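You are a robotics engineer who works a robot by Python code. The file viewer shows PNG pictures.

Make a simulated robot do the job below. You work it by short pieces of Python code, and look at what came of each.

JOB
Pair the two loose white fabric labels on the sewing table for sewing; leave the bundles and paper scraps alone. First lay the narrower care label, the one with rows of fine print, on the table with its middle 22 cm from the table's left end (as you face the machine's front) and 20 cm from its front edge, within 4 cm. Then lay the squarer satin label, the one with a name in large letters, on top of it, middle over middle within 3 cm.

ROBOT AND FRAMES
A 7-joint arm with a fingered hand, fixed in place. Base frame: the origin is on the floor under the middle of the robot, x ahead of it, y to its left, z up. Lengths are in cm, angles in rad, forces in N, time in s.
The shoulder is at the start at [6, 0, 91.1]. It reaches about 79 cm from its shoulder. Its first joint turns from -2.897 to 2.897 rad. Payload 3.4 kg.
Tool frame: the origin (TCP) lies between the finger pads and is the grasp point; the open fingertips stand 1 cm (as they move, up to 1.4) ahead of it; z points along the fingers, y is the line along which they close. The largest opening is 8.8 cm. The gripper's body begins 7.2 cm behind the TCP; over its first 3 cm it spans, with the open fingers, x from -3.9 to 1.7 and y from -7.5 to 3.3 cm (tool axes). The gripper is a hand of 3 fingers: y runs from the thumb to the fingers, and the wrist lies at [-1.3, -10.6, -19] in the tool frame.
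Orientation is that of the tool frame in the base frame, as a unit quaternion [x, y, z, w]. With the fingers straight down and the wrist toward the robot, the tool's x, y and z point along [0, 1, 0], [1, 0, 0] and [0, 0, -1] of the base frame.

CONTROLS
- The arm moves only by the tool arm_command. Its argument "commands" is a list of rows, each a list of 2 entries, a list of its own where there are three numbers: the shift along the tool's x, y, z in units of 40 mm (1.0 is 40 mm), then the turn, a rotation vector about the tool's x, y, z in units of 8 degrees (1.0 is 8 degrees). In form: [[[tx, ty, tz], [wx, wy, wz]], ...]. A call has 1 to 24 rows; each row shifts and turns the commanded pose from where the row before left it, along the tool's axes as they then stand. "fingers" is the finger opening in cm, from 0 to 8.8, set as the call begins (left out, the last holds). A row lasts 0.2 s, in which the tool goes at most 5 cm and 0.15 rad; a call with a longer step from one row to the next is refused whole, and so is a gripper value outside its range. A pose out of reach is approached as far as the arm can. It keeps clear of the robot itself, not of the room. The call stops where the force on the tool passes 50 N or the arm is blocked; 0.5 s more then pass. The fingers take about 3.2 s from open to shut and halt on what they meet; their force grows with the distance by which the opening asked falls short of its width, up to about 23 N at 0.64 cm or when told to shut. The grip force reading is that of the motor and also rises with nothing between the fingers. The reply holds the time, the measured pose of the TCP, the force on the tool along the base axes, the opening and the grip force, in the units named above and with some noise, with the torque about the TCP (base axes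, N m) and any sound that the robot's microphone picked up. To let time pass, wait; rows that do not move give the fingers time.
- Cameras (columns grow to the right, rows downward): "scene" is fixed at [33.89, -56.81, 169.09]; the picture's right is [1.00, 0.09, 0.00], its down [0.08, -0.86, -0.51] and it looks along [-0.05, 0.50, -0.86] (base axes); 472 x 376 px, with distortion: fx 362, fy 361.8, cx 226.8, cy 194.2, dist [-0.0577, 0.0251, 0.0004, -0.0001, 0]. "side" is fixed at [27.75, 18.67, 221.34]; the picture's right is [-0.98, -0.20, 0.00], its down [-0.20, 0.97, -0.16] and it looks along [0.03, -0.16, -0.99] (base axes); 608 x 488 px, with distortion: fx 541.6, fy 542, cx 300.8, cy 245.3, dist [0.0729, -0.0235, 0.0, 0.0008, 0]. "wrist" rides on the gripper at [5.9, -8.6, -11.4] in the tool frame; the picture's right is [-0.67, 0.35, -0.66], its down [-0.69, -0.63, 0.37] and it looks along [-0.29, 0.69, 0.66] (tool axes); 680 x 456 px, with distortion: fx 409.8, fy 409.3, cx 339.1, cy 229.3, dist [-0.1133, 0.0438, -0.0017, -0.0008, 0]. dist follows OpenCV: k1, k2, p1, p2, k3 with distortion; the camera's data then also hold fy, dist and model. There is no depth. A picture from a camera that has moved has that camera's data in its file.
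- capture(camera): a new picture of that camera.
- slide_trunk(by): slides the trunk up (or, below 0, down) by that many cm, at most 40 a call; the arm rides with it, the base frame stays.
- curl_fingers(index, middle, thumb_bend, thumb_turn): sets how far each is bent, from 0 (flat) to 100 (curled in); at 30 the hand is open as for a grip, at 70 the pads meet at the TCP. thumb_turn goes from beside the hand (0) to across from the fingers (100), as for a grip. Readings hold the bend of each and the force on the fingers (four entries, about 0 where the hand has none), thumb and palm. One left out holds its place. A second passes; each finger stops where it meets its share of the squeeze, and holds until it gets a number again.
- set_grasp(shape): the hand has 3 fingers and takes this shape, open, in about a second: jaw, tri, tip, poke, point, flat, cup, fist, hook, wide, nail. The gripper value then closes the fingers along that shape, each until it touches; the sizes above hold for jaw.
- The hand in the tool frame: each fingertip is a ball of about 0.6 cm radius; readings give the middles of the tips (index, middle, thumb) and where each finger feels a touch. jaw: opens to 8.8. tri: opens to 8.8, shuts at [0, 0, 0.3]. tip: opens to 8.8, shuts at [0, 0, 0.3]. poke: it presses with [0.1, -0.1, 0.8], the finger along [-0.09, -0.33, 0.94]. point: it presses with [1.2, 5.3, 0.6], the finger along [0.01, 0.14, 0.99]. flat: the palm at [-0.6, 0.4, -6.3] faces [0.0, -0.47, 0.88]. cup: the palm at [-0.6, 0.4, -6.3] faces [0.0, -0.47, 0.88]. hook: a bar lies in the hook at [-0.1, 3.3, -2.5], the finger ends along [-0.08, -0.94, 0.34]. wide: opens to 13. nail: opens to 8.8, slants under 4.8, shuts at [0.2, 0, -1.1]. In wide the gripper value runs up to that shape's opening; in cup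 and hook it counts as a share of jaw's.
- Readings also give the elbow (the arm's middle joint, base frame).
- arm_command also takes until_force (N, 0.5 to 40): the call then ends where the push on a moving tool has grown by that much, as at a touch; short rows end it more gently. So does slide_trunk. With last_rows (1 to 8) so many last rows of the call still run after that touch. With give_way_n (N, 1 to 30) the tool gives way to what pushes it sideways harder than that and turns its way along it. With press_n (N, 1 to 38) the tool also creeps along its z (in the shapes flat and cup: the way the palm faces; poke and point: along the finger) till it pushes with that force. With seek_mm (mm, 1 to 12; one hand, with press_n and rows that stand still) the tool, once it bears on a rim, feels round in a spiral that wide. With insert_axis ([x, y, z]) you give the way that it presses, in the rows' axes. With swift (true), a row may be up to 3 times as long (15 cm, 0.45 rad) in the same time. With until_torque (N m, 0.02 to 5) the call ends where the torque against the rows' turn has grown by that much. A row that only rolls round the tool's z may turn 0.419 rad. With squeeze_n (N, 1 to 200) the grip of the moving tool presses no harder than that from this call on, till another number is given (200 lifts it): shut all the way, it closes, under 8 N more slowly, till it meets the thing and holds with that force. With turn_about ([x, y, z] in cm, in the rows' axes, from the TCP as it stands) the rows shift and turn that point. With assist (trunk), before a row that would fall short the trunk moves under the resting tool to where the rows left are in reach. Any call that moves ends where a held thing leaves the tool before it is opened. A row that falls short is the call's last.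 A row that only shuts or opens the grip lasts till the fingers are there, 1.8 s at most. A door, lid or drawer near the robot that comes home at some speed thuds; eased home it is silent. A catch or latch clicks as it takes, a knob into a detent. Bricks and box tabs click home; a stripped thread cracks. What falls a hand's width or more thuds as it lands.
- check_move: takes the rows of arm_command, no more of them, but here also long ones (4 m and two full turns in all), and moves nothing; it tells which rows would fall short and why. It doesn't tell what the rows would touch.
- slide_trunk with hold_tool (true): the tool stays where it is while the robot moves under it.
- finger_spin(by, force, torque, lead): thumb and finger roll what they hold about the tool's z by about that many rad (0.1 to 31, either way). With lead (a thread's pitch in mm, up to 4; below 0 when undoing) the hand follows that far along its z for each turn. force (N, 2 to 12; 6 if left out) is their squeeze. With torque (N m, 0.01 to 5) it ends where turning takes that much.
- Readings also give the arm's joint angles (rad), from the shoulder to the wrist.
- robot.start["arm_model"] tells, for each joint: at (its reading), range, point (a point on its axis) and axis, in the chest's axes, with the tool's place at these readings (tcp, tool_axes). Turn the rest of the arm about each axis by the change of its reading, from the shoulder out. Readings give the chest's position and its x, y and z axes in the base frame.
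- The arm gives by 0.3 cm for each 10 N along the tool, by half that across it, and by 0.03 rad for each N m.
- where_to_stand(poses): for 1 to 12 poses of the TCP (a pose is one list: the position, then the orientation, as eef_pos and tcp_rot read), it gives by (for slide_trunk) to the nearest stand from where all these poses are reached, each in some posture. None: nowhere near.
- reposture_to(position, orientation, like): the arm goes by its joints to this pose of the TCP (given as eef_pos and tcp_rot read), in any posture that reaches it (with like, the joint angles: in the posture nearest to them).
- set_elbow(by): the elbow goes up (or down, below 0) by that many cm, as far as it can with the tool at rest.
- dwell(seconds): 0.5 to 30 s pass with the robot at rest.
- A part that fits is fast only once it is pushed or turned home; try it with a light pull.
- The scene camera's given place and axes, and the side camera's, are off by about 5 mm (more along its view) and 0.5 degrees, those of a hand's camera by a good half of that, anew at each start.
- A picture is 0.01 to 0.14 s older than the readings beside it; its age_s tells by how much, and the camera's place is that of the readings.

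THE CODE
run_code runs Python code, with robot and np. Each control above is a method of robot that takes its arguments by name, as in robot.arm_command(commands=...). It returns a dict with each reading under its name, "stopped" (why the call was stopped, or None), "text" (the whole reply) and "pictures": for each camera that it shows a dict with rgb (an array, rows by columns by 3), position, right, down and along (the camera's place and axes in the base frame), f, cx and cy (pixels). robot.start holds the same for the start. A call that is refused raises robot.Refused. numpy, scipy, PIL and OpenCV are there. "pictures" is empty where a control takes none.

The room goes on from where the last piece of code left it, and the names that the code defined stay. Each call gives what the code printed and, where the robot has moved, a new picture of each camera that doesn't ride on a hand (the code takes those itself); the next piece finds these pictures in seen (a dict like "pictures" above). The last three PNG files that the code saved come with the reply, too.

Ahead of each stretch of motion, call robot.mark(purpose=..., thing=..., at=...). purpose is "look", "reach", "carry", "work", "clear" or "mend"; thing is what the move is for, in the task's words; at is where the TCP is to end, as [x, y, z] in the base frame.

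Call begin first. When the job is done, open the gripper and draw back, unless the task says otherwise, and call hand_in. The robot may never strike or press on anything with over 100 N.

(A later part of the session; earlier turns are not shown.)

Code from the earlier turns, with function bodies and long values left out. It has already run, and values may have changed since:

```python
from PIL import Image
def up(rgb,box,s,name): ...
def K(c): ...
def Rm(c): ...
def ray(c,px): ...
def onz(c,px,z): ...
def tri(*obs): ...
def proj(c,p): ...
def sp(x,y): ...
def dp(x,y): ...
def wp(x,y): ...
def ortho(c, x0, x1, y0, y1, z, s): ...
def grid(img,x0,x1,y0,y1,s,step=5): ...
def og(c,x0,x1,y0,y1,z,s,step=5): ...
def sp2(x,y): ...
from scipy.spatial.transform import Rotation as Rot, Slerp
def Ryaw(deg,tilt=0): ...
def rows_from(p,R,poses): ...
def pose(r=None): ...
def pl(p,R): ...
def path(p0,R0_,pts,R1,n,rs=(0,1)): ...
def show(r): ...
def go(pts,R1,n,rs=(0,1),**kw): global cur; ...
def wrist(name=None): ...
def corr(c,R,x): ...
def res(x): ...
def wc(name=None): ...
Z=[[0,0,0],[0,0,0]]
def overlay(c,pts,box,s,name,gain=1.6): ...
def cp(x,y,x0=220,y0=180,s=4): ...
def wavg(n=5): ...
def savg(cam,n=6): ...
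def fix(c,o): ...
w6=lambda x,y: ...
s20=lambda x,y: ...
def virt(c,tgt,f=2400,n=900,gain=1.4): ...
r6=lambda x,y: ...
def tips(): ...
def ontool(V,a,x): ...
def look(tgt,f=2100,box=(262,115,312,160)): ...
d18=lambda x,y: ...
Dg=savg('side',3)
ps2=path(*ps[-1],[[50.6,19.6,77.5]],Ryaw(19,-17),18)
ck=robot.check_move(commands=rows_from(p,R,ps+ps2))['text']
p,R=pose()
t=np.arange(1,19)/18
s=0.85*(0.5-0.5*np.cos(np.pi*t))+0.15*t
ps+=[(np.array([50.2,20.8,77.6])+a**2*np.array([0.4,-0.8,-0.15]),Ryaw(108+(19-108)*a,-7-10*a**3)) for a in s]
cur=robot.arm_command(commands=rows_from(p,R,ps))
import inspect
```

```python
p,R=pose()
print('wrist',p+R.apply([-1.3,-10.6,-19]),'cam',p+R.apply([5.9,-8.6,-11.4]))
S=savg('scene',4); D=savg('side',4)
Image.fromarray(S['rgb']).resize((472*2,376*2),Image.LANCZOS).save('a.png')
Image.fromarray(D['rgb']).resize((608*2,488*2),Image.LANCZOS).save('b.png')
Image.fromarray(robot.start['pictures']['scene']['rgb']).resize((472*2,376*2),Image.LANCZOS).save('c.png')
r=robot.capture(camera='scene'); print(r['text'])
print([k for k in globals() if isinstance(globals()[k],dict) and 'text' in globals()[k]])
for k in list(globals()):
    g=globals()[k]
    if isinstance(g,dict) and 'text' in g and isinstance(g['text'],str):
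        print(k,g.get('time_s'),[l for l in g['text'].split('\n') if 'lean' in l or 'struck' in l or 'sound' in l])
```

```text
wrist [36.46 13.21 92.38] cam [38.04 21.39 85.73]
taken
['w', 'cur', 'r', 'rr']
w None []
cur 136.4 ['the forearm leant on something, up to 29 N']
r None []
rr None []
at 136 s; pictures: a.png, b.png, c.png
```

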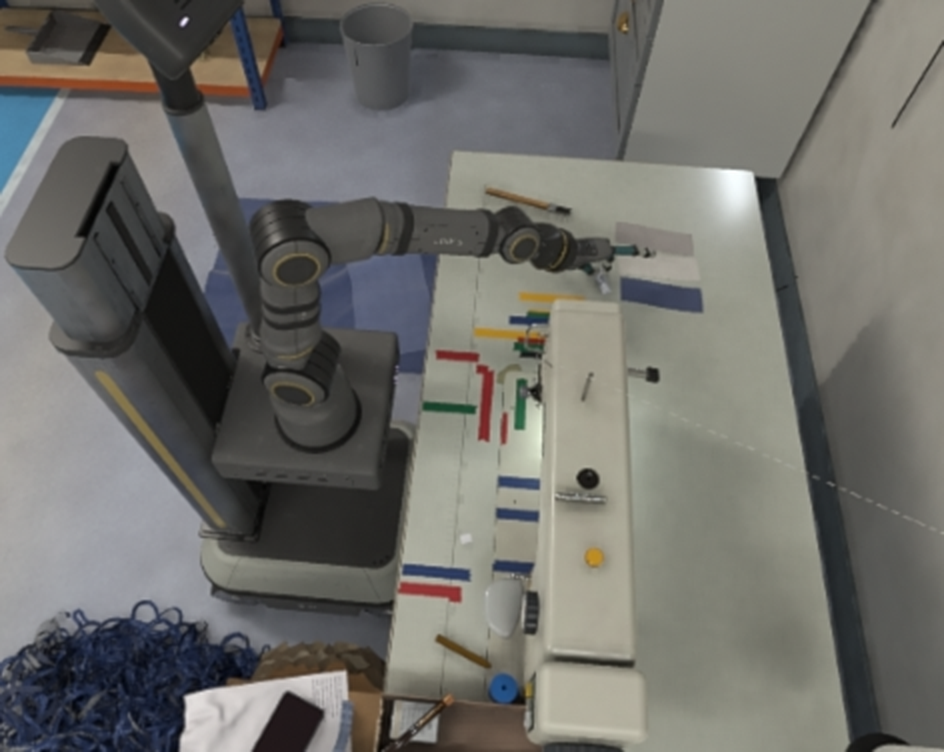

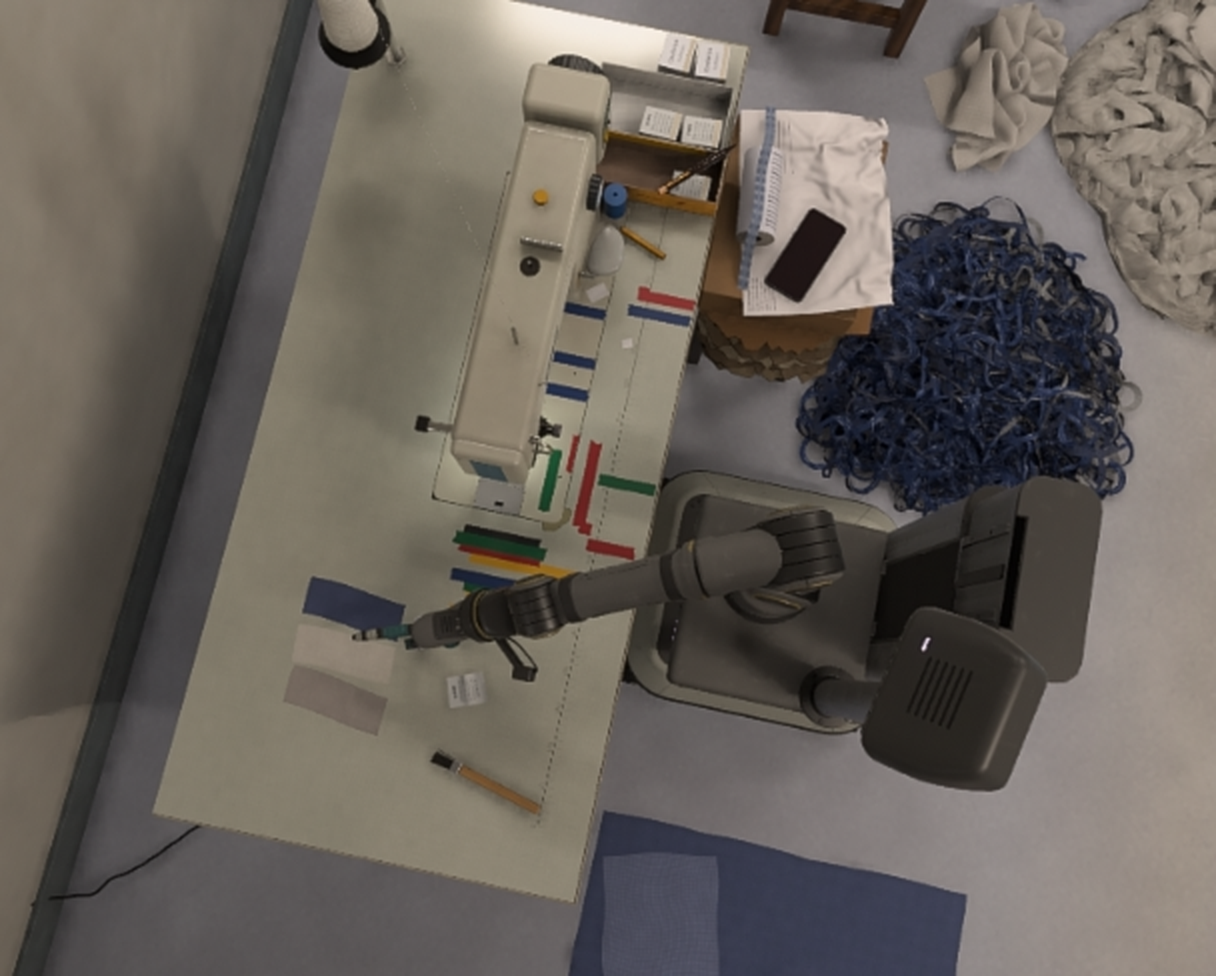

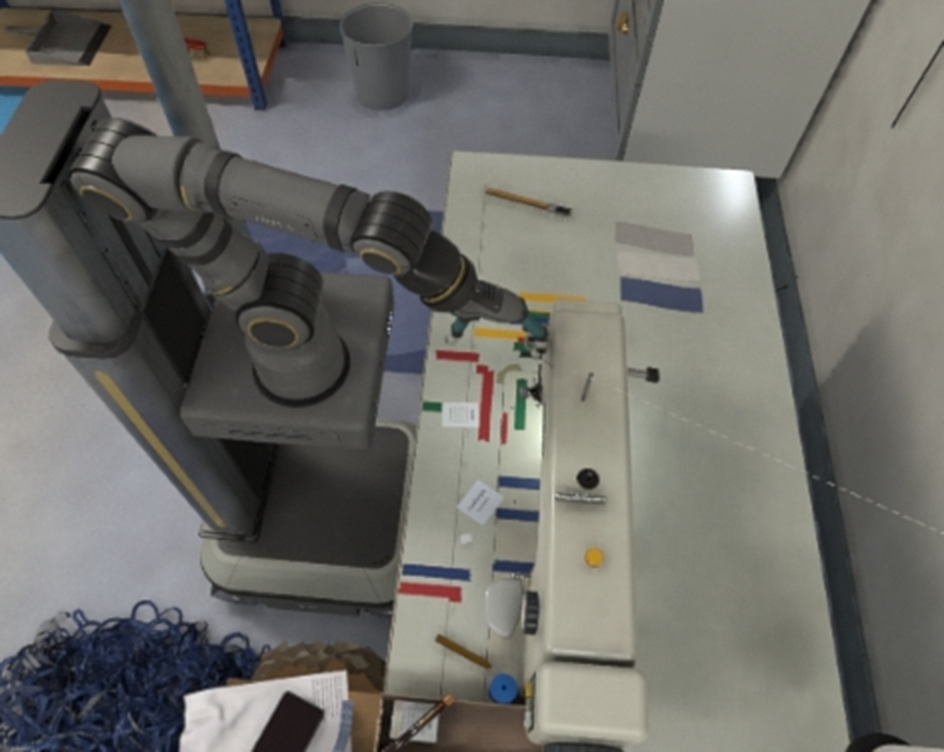

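```python
KNOWN=('time_s','eef_pos','tcp_rot','force','ft_torque','gripper_width','grip_force','shape','bend','finger forces','fingertips','joint angles','elbow','joints allow','trunk travel','chest')
EVENTS=[(136.4,'forearm leant 29 N')]
def show(r):
    print({k:r.get(k) for k in ['stopped','time_s','eef_pos','force','ft_torque','bend','finger forces','fingertips']})
    for l in r['text'].split('\n'):
        if l.strip() and not l.startswith(KNOWN):
            print('  !!',l); EVENTS.append((r.get('time_s'),l))
p,R=pose()
robot.mark(purpose='mend',thing='satin label',at=[50.84,19.55,76.6])
go([[50.84,19.55,76.5]],Ryaw(19,-17),8,until_force=2.5)
v=look(np.array([51.3,19.5,76.5]))
```

```text
{'stopped': "stopped in row 8: the force on the tool changed by as much as was asked; the commanded pose now lies on the row's line, as far along as the tool got", 'time_s': 139.0, 'eef_pos': [50.67, 19.52, 76.59], 'force': [0.0, 0.2, 0.7], 'ft_torque': [0.0, -0.04, -0.03], 'bend': [63.0, 0.0, 80.0, 96.0], 'finger forces': [0.1, 0.0, 0.0, 0.0, 0.0, 0.0], 'fingertips': [[0.46, 1.21, 0.37], [-0.88, 8.9, -1.66], [1.04, 0.21, -0.09]]}
  !! stopped in row 8: the force on the tool changed by as much as was asked; the commanded pose now lies on the row's line, as far along as the tool got
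tips [array([51.72, 20.36, 76.59]), array([58.57, 21.24, 80.76]), array([50.5 , 20.56, 76.74])]
at 139 s; pictures: scene, side, a.png, b.png
```

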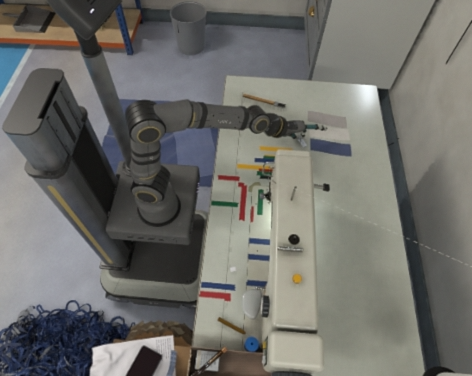

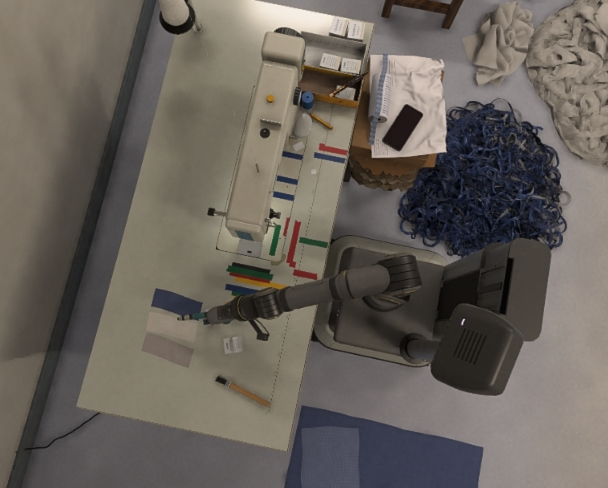

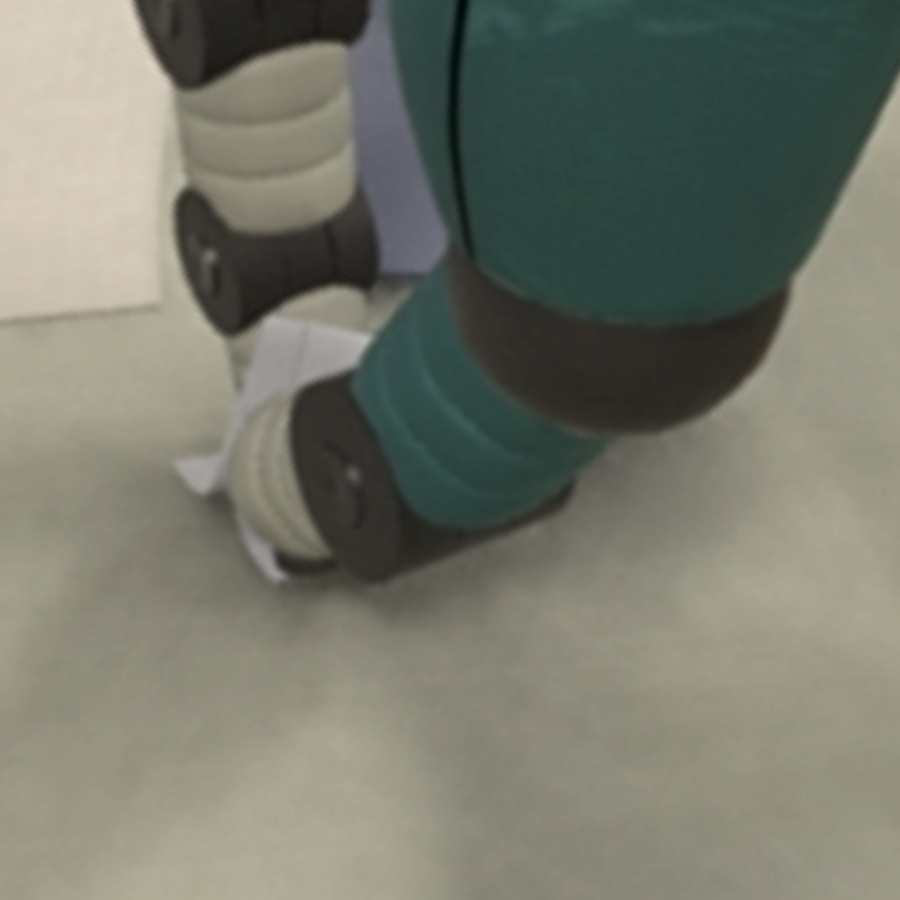

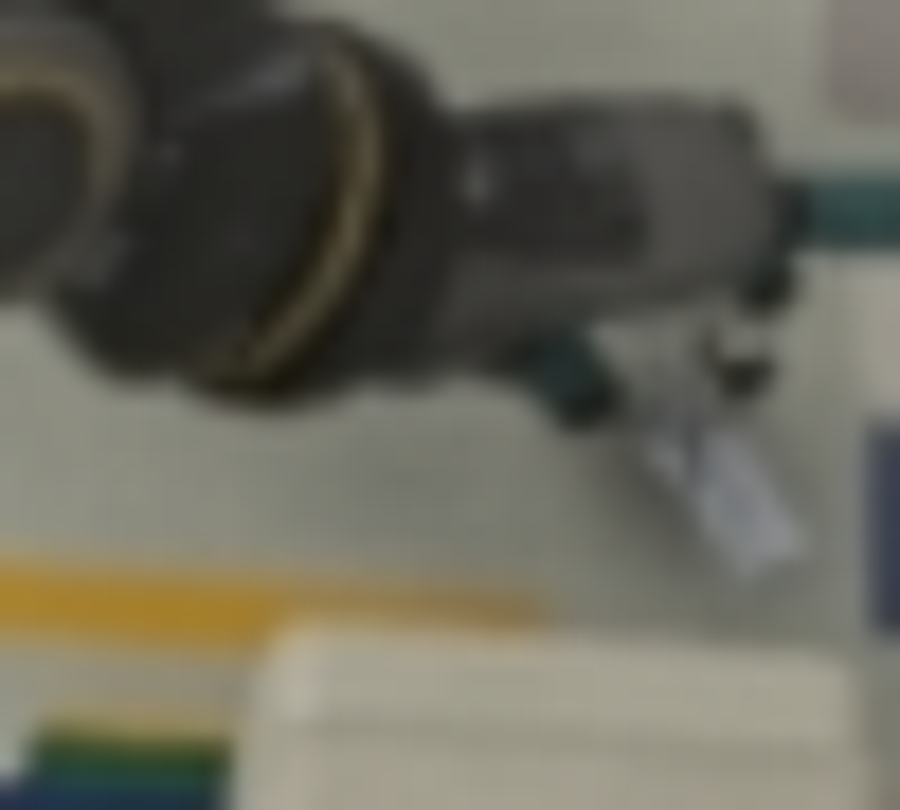

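```python
p,R=pose()
ax=R.inv().apply([0,0,-1.])
robot.mark(purpose='mend',thing='satin label',at=[50.67,19.52,76.45])
cur=robot.arm_command(commands=[Z]*3,press_n=8,insert_axis=[float(a) for a in ax]); show(cur)
v=look(np.array([51.0,20.3,76.5]),f=3000)
```

```text
{'stopped': None, 'time_s': 140.3, 'eef_pos': [50.73, 19.43, 76.48], 'force': [1.0, 0.9, 6.8], 'ft_torque': [0.07, -0.01, 0.02], 'bend': [64.0, 0.0, 79.0, 96.0], 'finger forces': [1.2, 0.0, 0.0, 0.0, 0.0, 0.0], 'fingertips': [[0.43, 1.19, 0.27], [-0.88, 8.9, -1.66], [1.0, 0.22, -0.14]]}
  !! mean force: [-0.1, -0.01, 5.23]
  !! touch: [[0.78, 1.31, 1.03], -, -]
tips [array([51.75, 20.23, 76.57]), array([58.61, 21.14, 80.68]), array([50.57, 20.43, 76.68])]
at 140 s; pictures: scene, side, a.png, b.png
```

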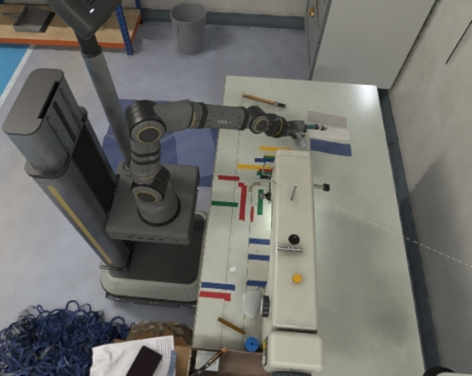

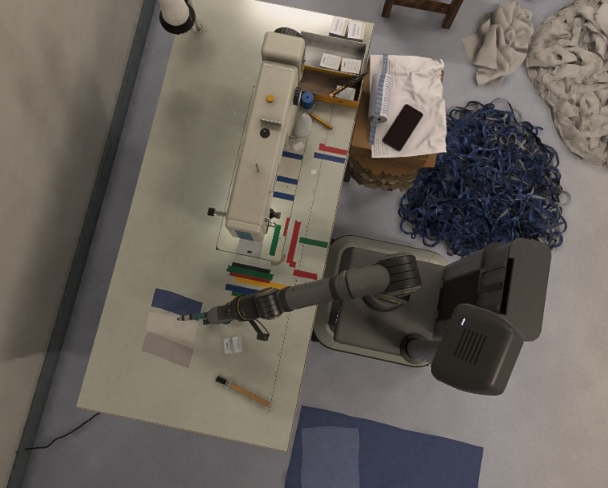

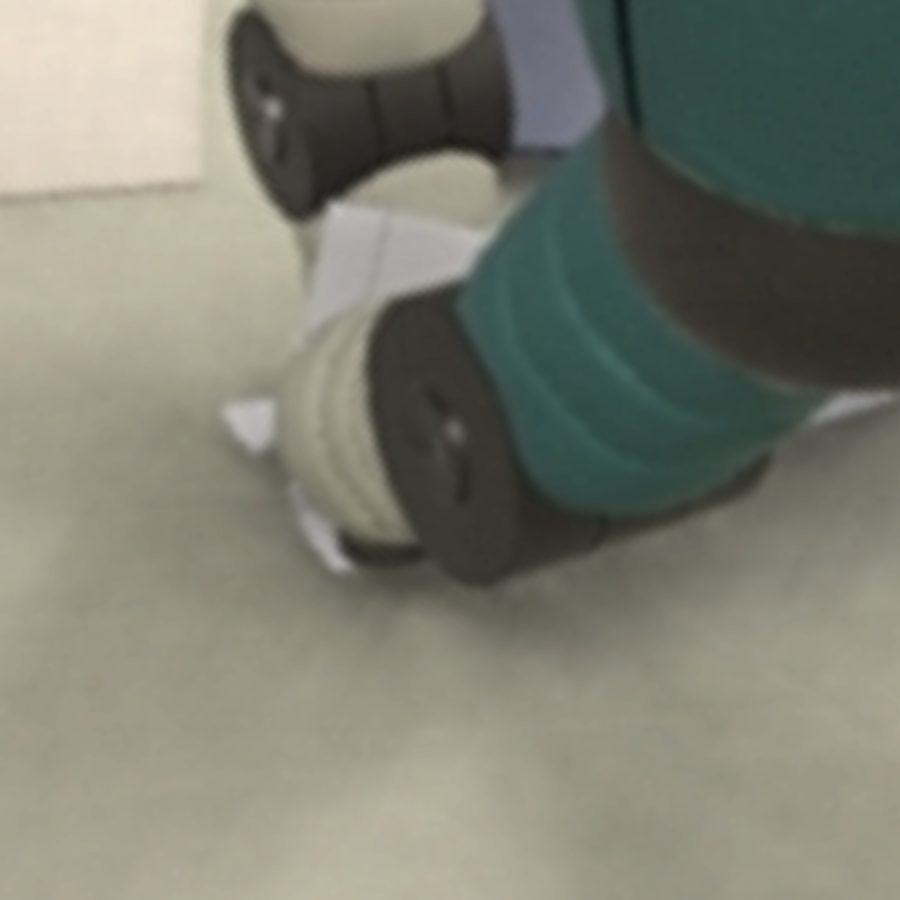

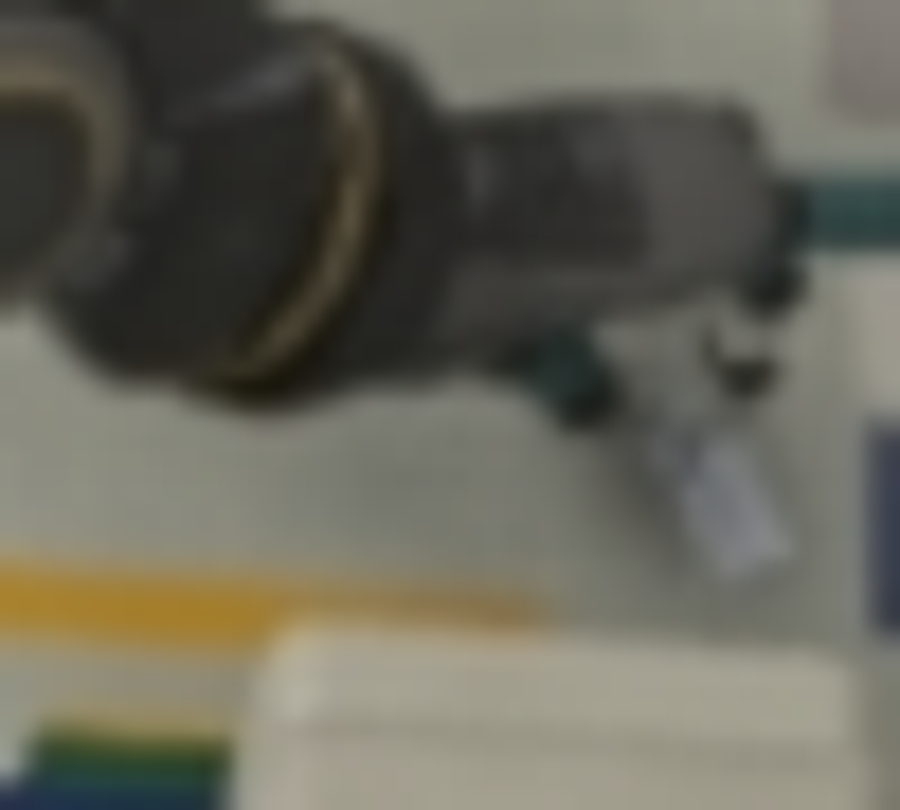

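```python
p,R=pose()
ax=R.inv().apply([0,0,-1.])
robot.mark(purpose='mend',thing='satin label',at=[50.8,19.45,76.45])
# sign check for the tilt
d=(R.inv()*Ryaw(19,-11)).as_rotvec(degrees=True); print(d)
rows=[[[0,0,0],[float(x) for x in d/8/3]]]*3+[Z]*2
cur=robot.arm_command(commands=rows,press_n=12,insert_axis=[float(a) for a in ax],turn_about=[0.8,0.4,0.85]); show(cur); tips()
cur=robot.curl_fingers(index=54); show(cur)
v=look(np.array([51.5,20.0,76.5]),f=2400)
```

```text
[ 6.1  -0.15 -0.41]
{'stopped': None, 'time_s': 141.6, 'eef_pos': [51.0, 19.51, 76.75], 'force': [0.3, 0.8, 12.6], 'ft_torque': [0.14, -0.12, 0.02], 'bend': [65.0, 0.0, 78.0, 96.0], 'finger forces': [7.8, 0.1, 0.0, 0.1, 0.0, 0.0], 'fingertips': [[0.49, 1.1, 0.34], [-0.88, 8.9, -1.66], [1.02, 0.11, -0.09]]}
  !! mean force: [1.16, 0.31, 14.12]
  !! touch: [[0.78, 1.14, 0.87], -, -]
tips [array([51.92, 20.35, 76.65]), array([59.19, 21.41, 80.22]), array([50.75, 20.5 , 76.86])]
{'stopped': None, 'time_s': 142.9, 'eef_pos': [50.81, 19.5, 76.46], 'force': [-0.9, -0.9, 6.8], 'ft_torque': [0.1, -0.09, 0.04], 'bend': [53.0, 0.0, 80.0, 96.0], 'finger forces': [0.6, 0.1, 0.0, 0.0, 0.0, 0.1], 'fingertips': [[0.74, 2.52, 0.38], [-0.88, 8.9, -1.66], [0.92, 0.34, -0.2]]}
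  !! mean force: [-1.66, 0.06, 9.19]
  !! touch: [[0.97, 2.53, 1.03], -, -]
tips [array([52.97, 21.03, 76.59]), array([59.02, 21.42, 79.88]), array([50.79, 20.47, 76.72])]
at 143 s; pictures: scene, side, a.png, b.png
```

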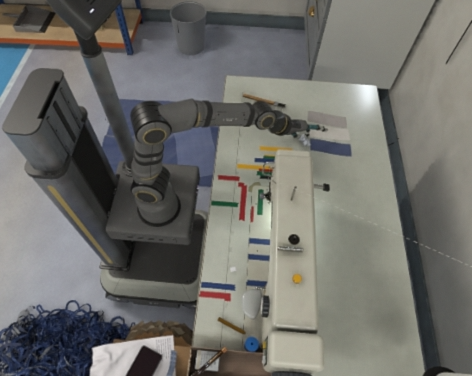

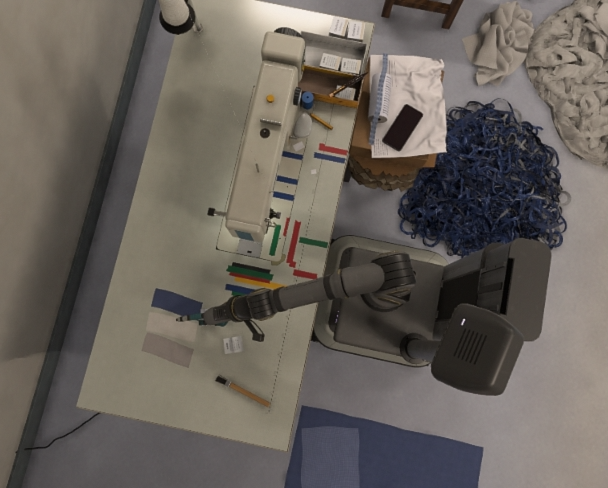

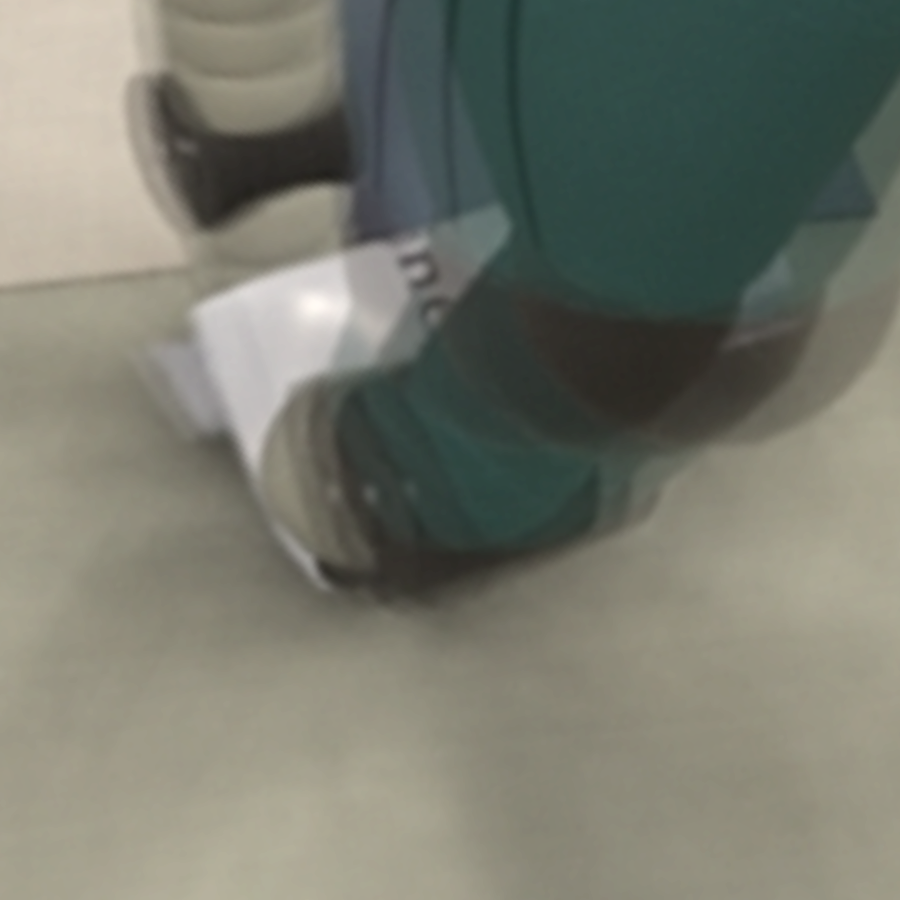

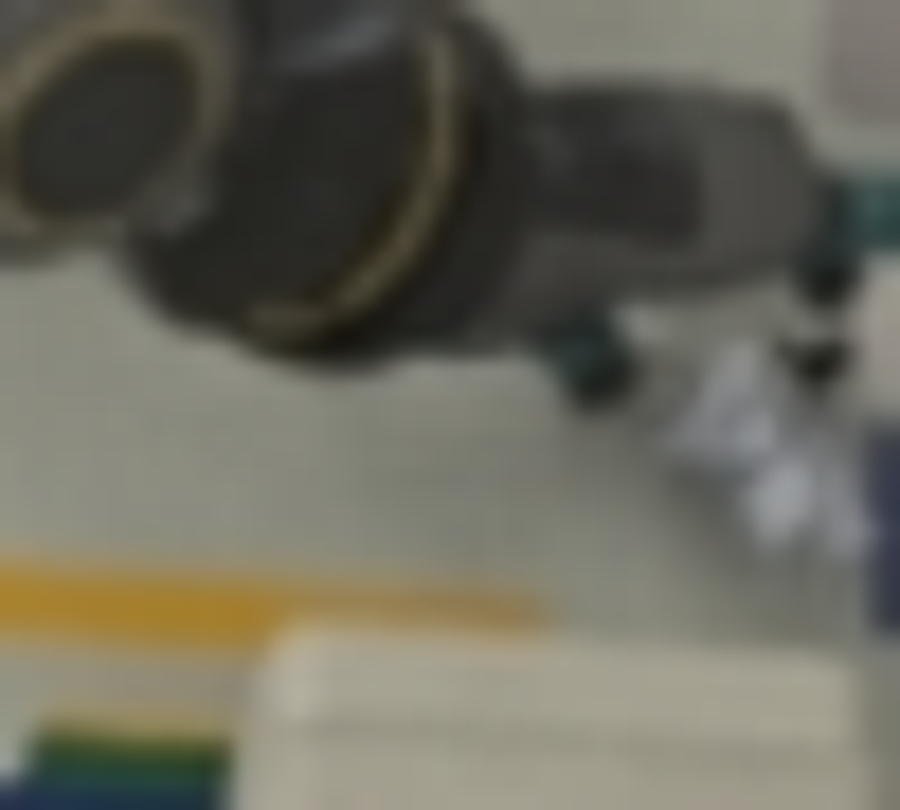

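```python
ims=[]
for i in range(2):
    V=virt(wc(),np.array([51.8,19.5,76.5]),2200,n=800); ims.append(V['rgb'])
Image.fromarray(np.hstack(ims)).save('a.png')
S=savg('scene',3); up(S['rgb'],(280,120,325,160),20,'b.png')
D=savg('side',3); up(D['rgb'],(185,290,255,360),13,'c.png')
```

```text
at 143 s; pictures: a.png, b.png, c.png
```

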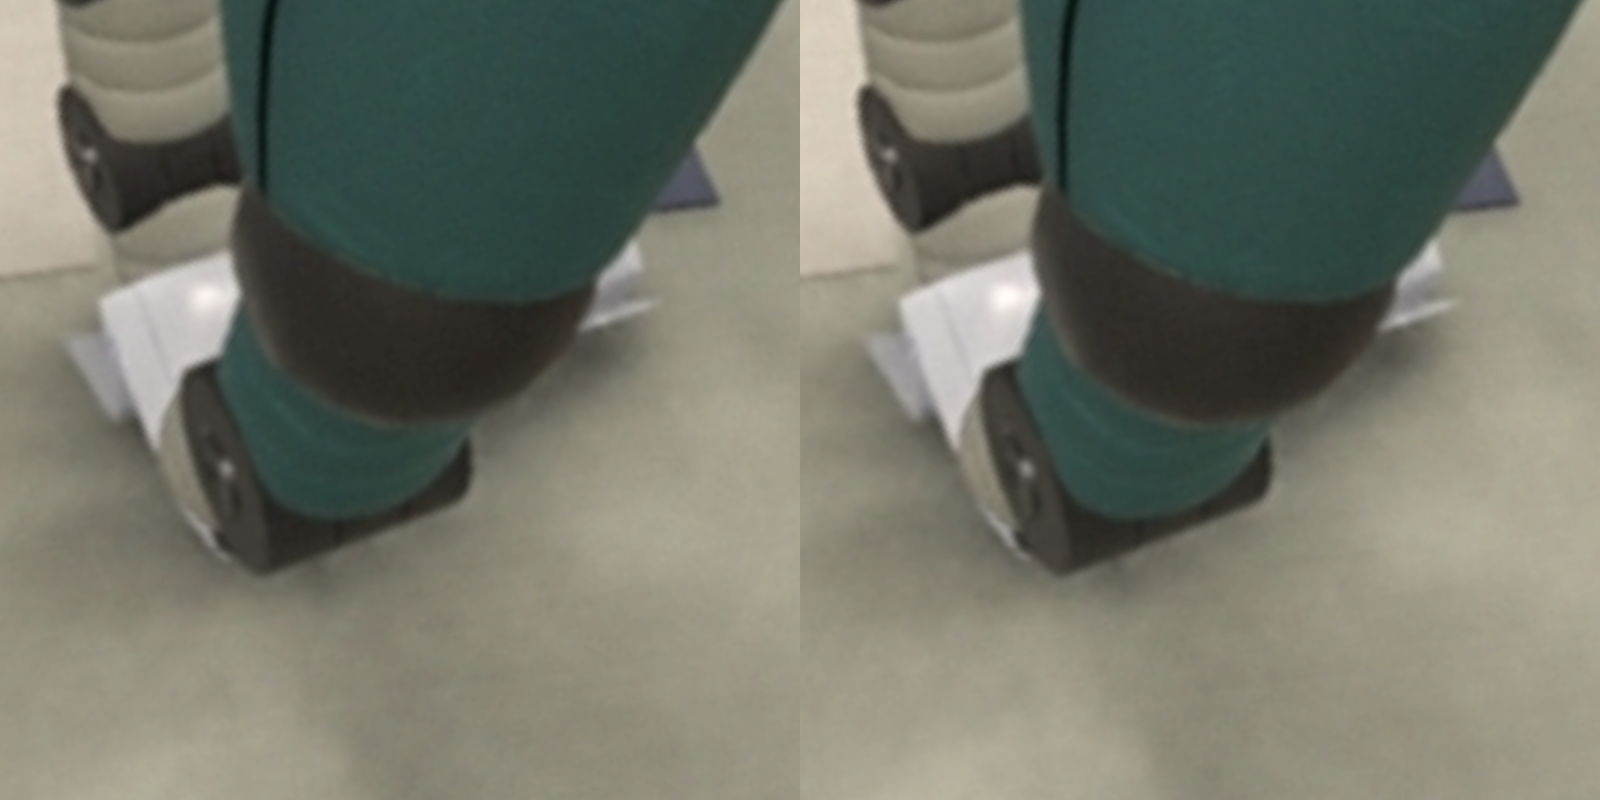

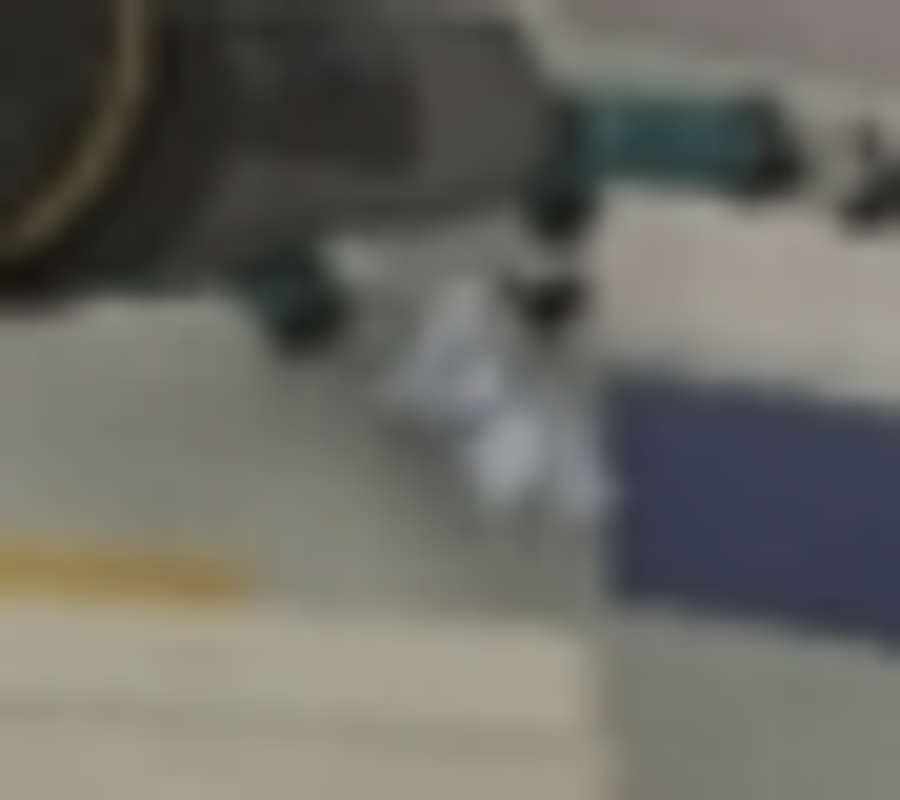

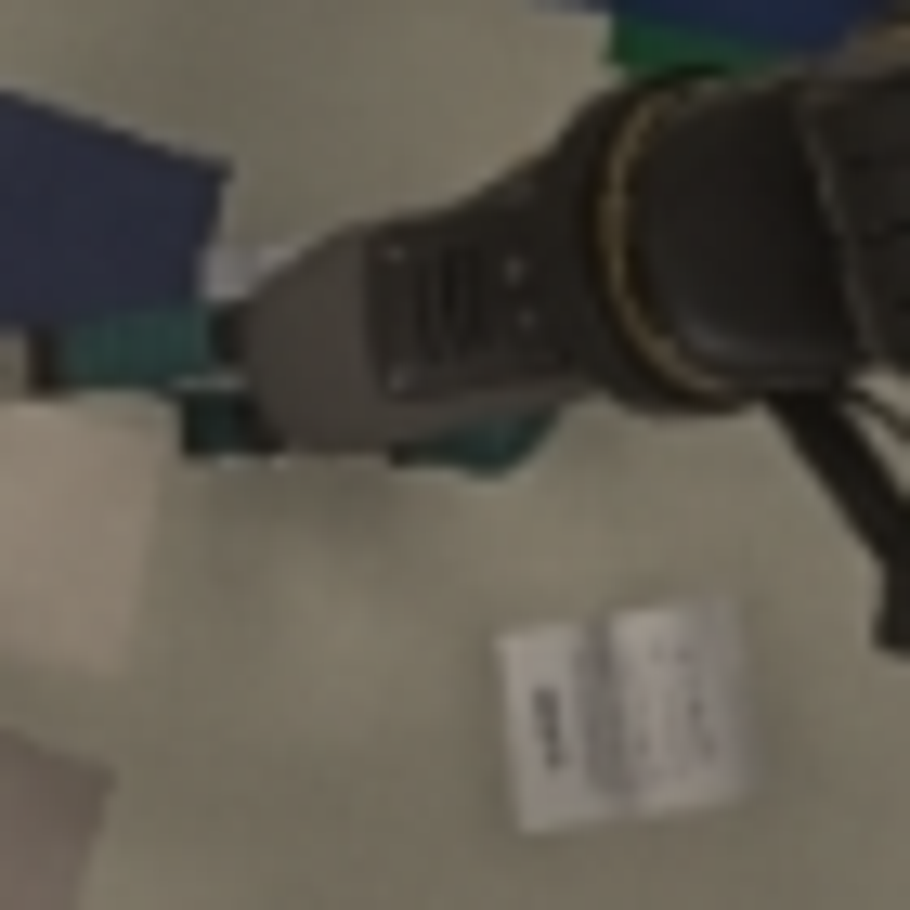

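```python
cur=robot.dwell(seconds=0.5); show(cur); tips(); print(cur['tcp_rot'])
V=virt(wc(),np.array([51.8,19.5,76.5]),2200,n=800); Image.fromarray(V['rgb']).save('a.png')
```

```text
{'stopped': None, 'time_s': 143.8, 'eef_pos': [50.92, 19.5, 76.63], 'force': [1.3, 2.1, 8.3], 'ft_torque': [0.12, -0.11, 0.0], 'bend': [57.0, 0.0, 85.0, 81.0], 'finger forces': [2.5, 0.0, 0.0, 0.0, 1.7, 0.0], 'fingertips': [[0.57, 1.97, 0.41], [-0.88, 8.9, -1.66], [0.75, 0.29, -0.1]]}
  !! mean force: [1.08, 0.76, 7.82]
  !! touch: [[0.94, 2.09, 1.02], -, [1.1, 0.3, 0.71]]
tips [array([52.63, 20.7 , 76.63]), array([59.12, 21.43, 80.07]), array([50.92, 20.3 , 76.79])]
[0.576, 0.811, 0.083, 0.06]
at 144 s; pictures: scene, side, a.png
```

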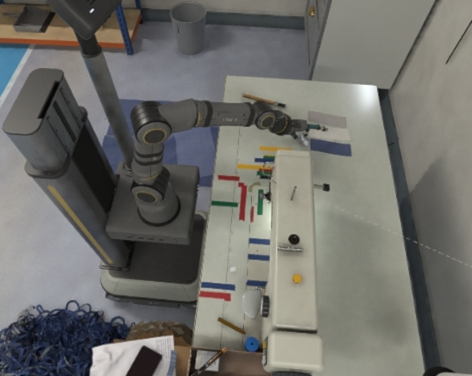

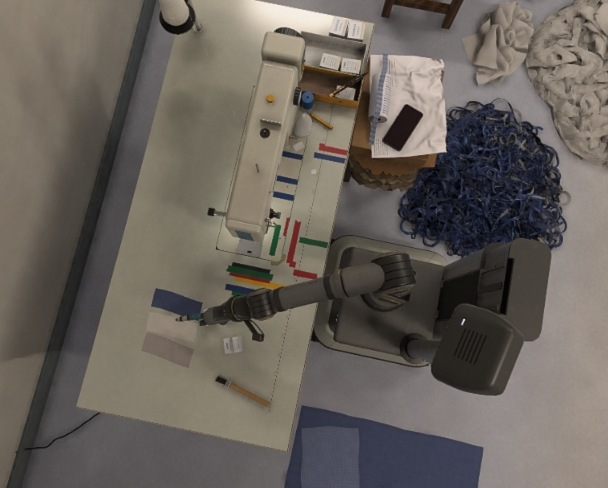

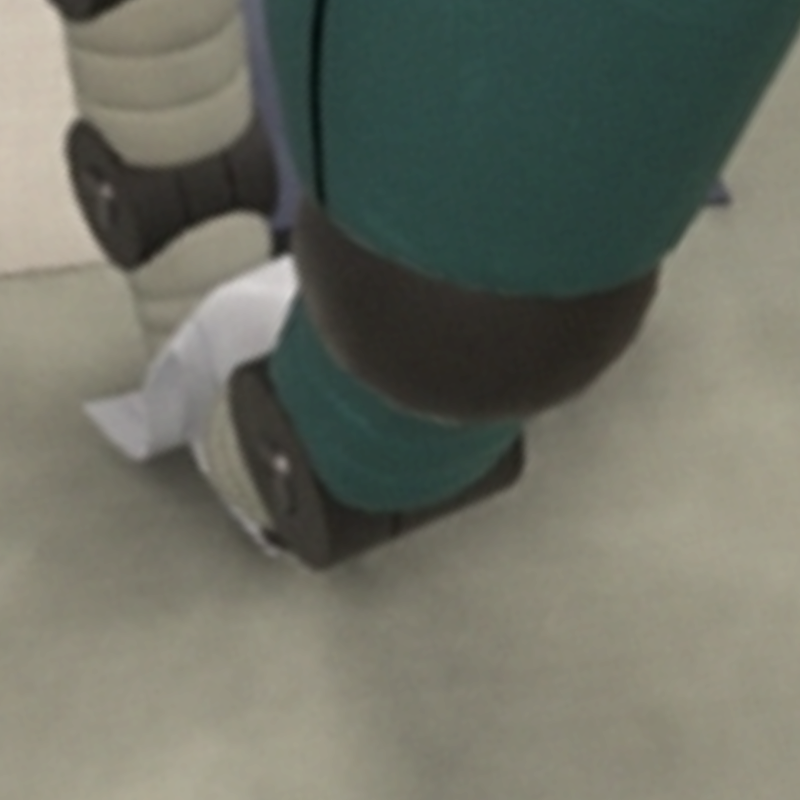

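```python
p,R=pose()
ax=R.inv().apply([0,0,-1.])
robot.mark(purpose='mend',thing='satin label',at=[50.9,19.5,76.5])
rows=[[[0,0,0],[2.5/8,0,0]]]*2
cur=robot.arm_command(commands=rows,press_n=10,insert_axis=[float(a) for a in ax],turn_about=[0.9,0.2,0.7]); show(cur); tips()
cur=robot.curl_fingers(index=43); 
V=virt(wc(),np.array([52,19.5,76.5]),2200,n=800); Image.fromarray(V['rgb']).save('a.png')
show(cur); tips()
S=savg('scene',2); up(S['rgb'],(280,120,325,160),20,'b.png')
```

```text
{'stopped': None, 'time_s': 145.2, 'eef_pos': [50.83, 19.52, 76.72], 'force': [-3.1, -2.1, 12.4], 'ft_torque': [0.16, -0.26, 0.01], 'bend': [54.0, 0.0, 78.0, 99.0], 'finger forces': [9.3, 0.1, 0.0, 0.1, 0.1, 0.0], 'fingertips': [[0.48, 2.41, 0.23], [-0.88, 8.9, -1.66], [0.64, 0.29, -0.21]]}
  !! touch: [[0.75, 2.62, 1.02], -, -]
tips [array([52.96, 20.77, 76.79]), array([59.26, 21.54, 79.46]), array([50.87, 20.21, 76.96])]
{'stopped': None, 'time_s': 146.7, 'eef_pos': [50.96, 19.51, 76.43], 'force': [-0.3, -0.8, 8.4], 'ft_torque': [0.11, -0.14, -0.02], 'bend': [40.0, 0.0, 79.0, 92.0], 'finger forces': [0.1, 0.0, 0.0, 0.0, 3.3, 0.0], 'fingertips': [[0.31, 3.87, 0.25], [-0.88, 8.9, -1.66], [0.57, 0.49, -0.28]]}
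  !! mean force: [-1.48, -0.42, 8.34]
  !! touch: [-, -, [0.86, 0.55, 0.57]]
tips [array([54.51, 21.08, 76.63]), array([59.41, 21.53, 79.12]), array([51.2 , 20.2 , 76.76])]
at 147 s; pictures: scene, side, a.png, b.png
```

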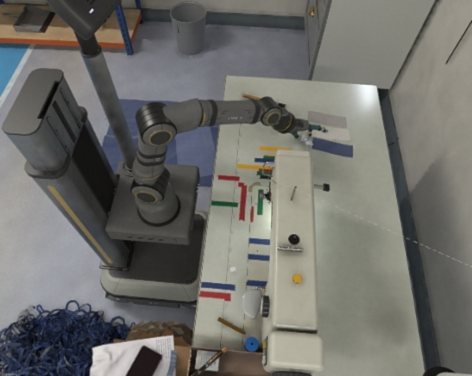

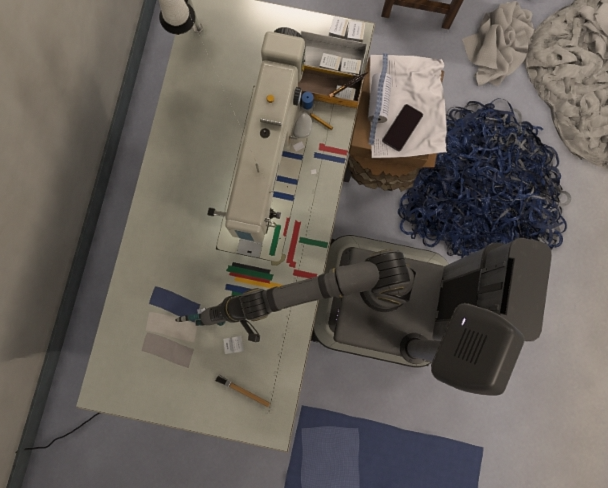

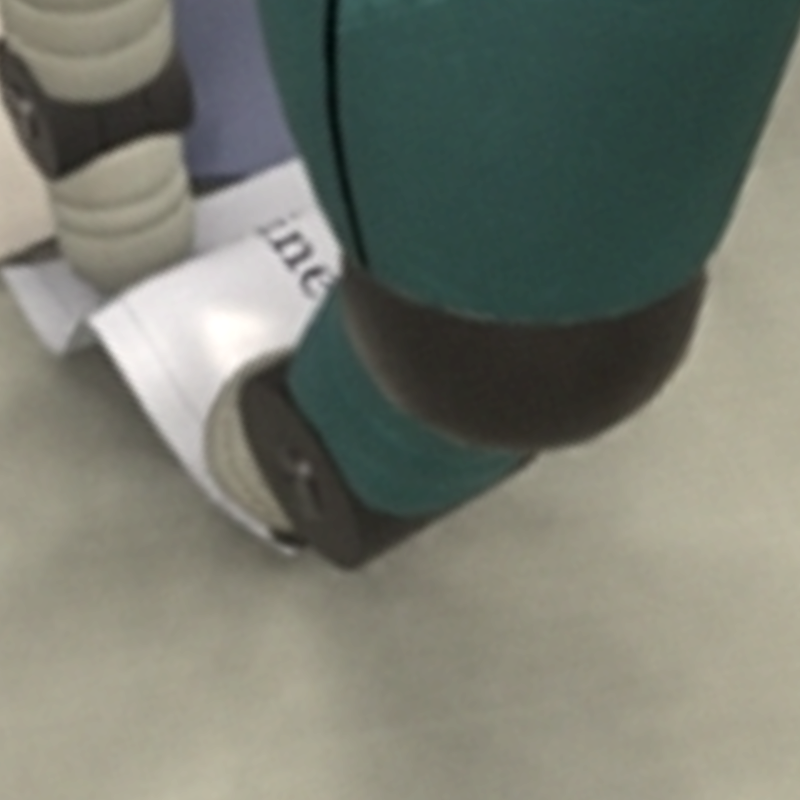

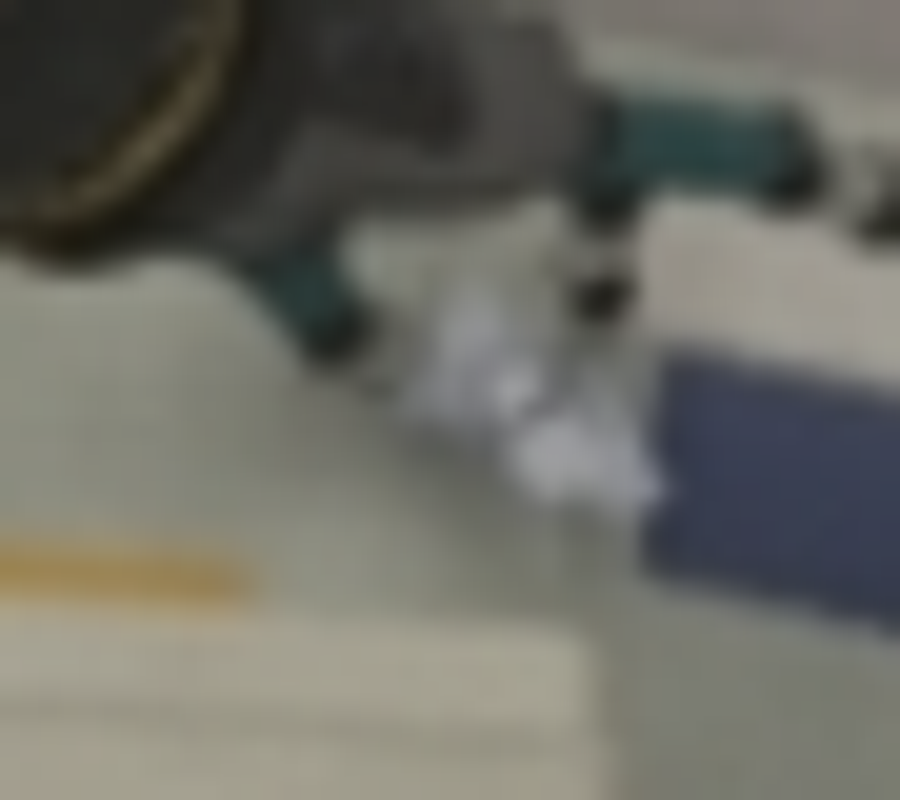

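```python
print(cur['text'])
am=robot.start['arm_model']
print(am)
p,R=pose()
R1=Ryaw(19,-3)
rows=rows_from(p,R,path(p,R,[p+np.array([-3.5,-1.3,0])],R1,8))
print(robot.check_move(commands=rows)['text'])
V=virt(wc(),np.array([52,19.5,76.5]),2200,n=800); Image.fromarray(V['rgb']).save('a.png')
```

```text
time_s: 146.7
eef_pos: [50.96, 19.51, 76.43]
tcp_rot: [0.578, 0.814, 0.047, 0.035]
force: [-0.3, -0.8, 8.4]
mean force: [-1.48, -0.42, 8.34]
ft_torque: [0.11, -0.14, -0.02]
gripper_width: 1.95
grip_force: 1.3
shape: fingers
bend: [40.0, 0.0, 79.0, 92.0]
finger forces: [0.1, 0.0, 0.0, 0.0, 3.3, 0.0]
fingertips: [[0.31, 3.87, 0.25], [-0.88, 8.9, -1.66], [0.57, 0.49, -0.28]]
touch: [-, -, [0.86, 0.55, 0.57]]
joint angles: [0.066, 0.101, 0.494, 1.801, -0.206, 0.497, 0.209]
elbow: [11.8, 1.55, 100.56]
trunk travel left (down, up): [-22.3, 36.7]
chest position: [-0.08, 0.2, 74.92]
chest axes: [[1.0, 0.0, 0.001], [0.0, 1.0, -0.0005], [-0.001, 0.0005, 1.0]]
{'at': [-0.02025, -0.59516, -0.33074, 2.18568, 0.00698, 0.90338, -0.31765], 'range': [[-2.86234, 2.86234], [-1.46608, 2.05949], [-2.56563, 2.56563], [0.03491, 2.56563], [-2.86234, 2.86234], [-2.00713, 2.00713], [-3.00197, 3.00197]], 'point': [[6.06, -0.03, -15.32], [6.08, -0.04, 0.03], [1.71, -0.13, 6.5], [-5.79, -1.4, 23.42], [3.83, -4.48, 26.33], [24.28, -9.67, 25.37], [28.49, -9.67, 19.78]], 'axis': [[-0.0009, 0.0004, -1.0], [-0.0203, 0.9998, 0.0004], [-0.5598, -0.0117, 0.8286], [0.2498, 0.951, 0.1822], [0.9683, -0.2456, -0.0455], [0.2498, 0.9497, 0.1891], [0.6019, 0.0007, -0.7986]], 'slides': [False, False, False, False, False, False, False], 'tcp': [34.87, -8.39, 6.39], 'tool_axes': [[0.0003, 1.0, 0.0011], [1.0, -0.0003, 0.0001], [0.0001, 0.0011, -1.0]]}
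every row is in reach
fingertips at the last pose, as now bent (base frame): [[50.7, 19.7, 76.0], [56.1, 20.3, 78.1], [47.9, 18.9, 76.3]]
at 147 s; pictures: scene, side, a.png
```

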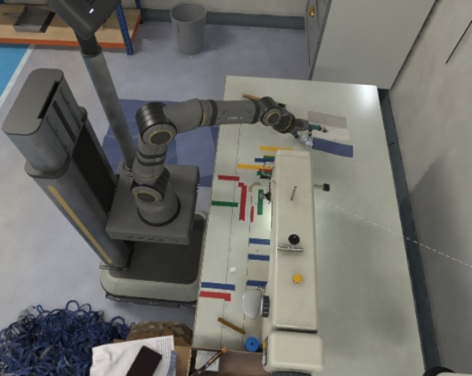

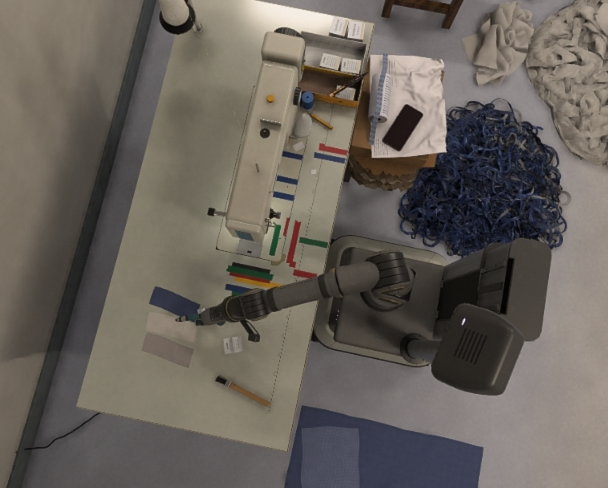

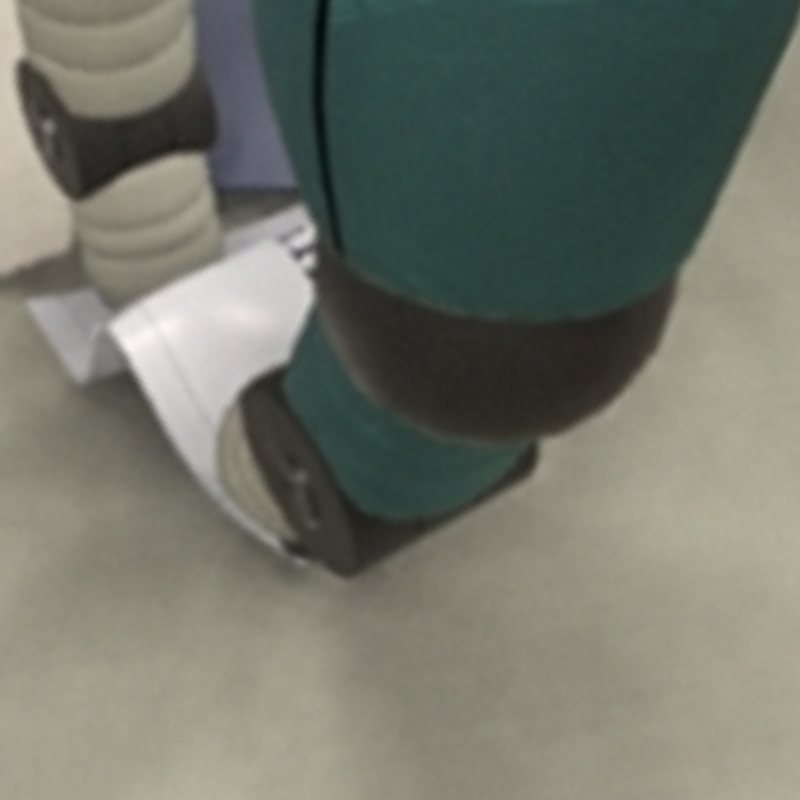

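```python
p,R=pose()
ax=R.inv().apply([0,0,-1.])
tgt=p+np.array([-3.3,-1.1,0])
robot.mark(purpose='mend',thing='satin label',at=[float(x) for x in tgt])
R1=R*Rot.from_euler('x',1.5,degrees=True)
go([tgt],R1,7,press_n=8,insert_axis=[float(a) for a in ax]); tips()
V=virt(wc(),np.array([48.7,18.4,76.5]),2200,n=800); Image.fromarray(V['rgb']).save('a.png')
S=savg('scene',2); up(S['rgb'],(275,120,320,160),20,'b.png')
```

```text
{'stopped': None, 'time_s': 148.8, 'eef_pos': [47.71, 18.45, 76.55], 'force': [-0.3, 0.8, 9.5], 'ft_torque': [0.16, -0.3, 0.03], 'bend': [43.0, 0.0, 75.0, 97.0], 'finger forces': [3.2, 0.0, 0.0, 0.0, 0.1, 0.0], 'fingertips': [[0.28, 3.48, 0.43], [-0.88, 8.9, -1.66], [0.6, 0.32, -0.28]]}
  !! touch: [[0.58, 3.91, 1.03], -, -]
tips [array([50.93, 19.86, 76.45]), array([56.22, 20.48, 79.04]), array([47.79, 19.11, 76.86])]
at 149 s; pictures: scene, side, a.png, b.png
```

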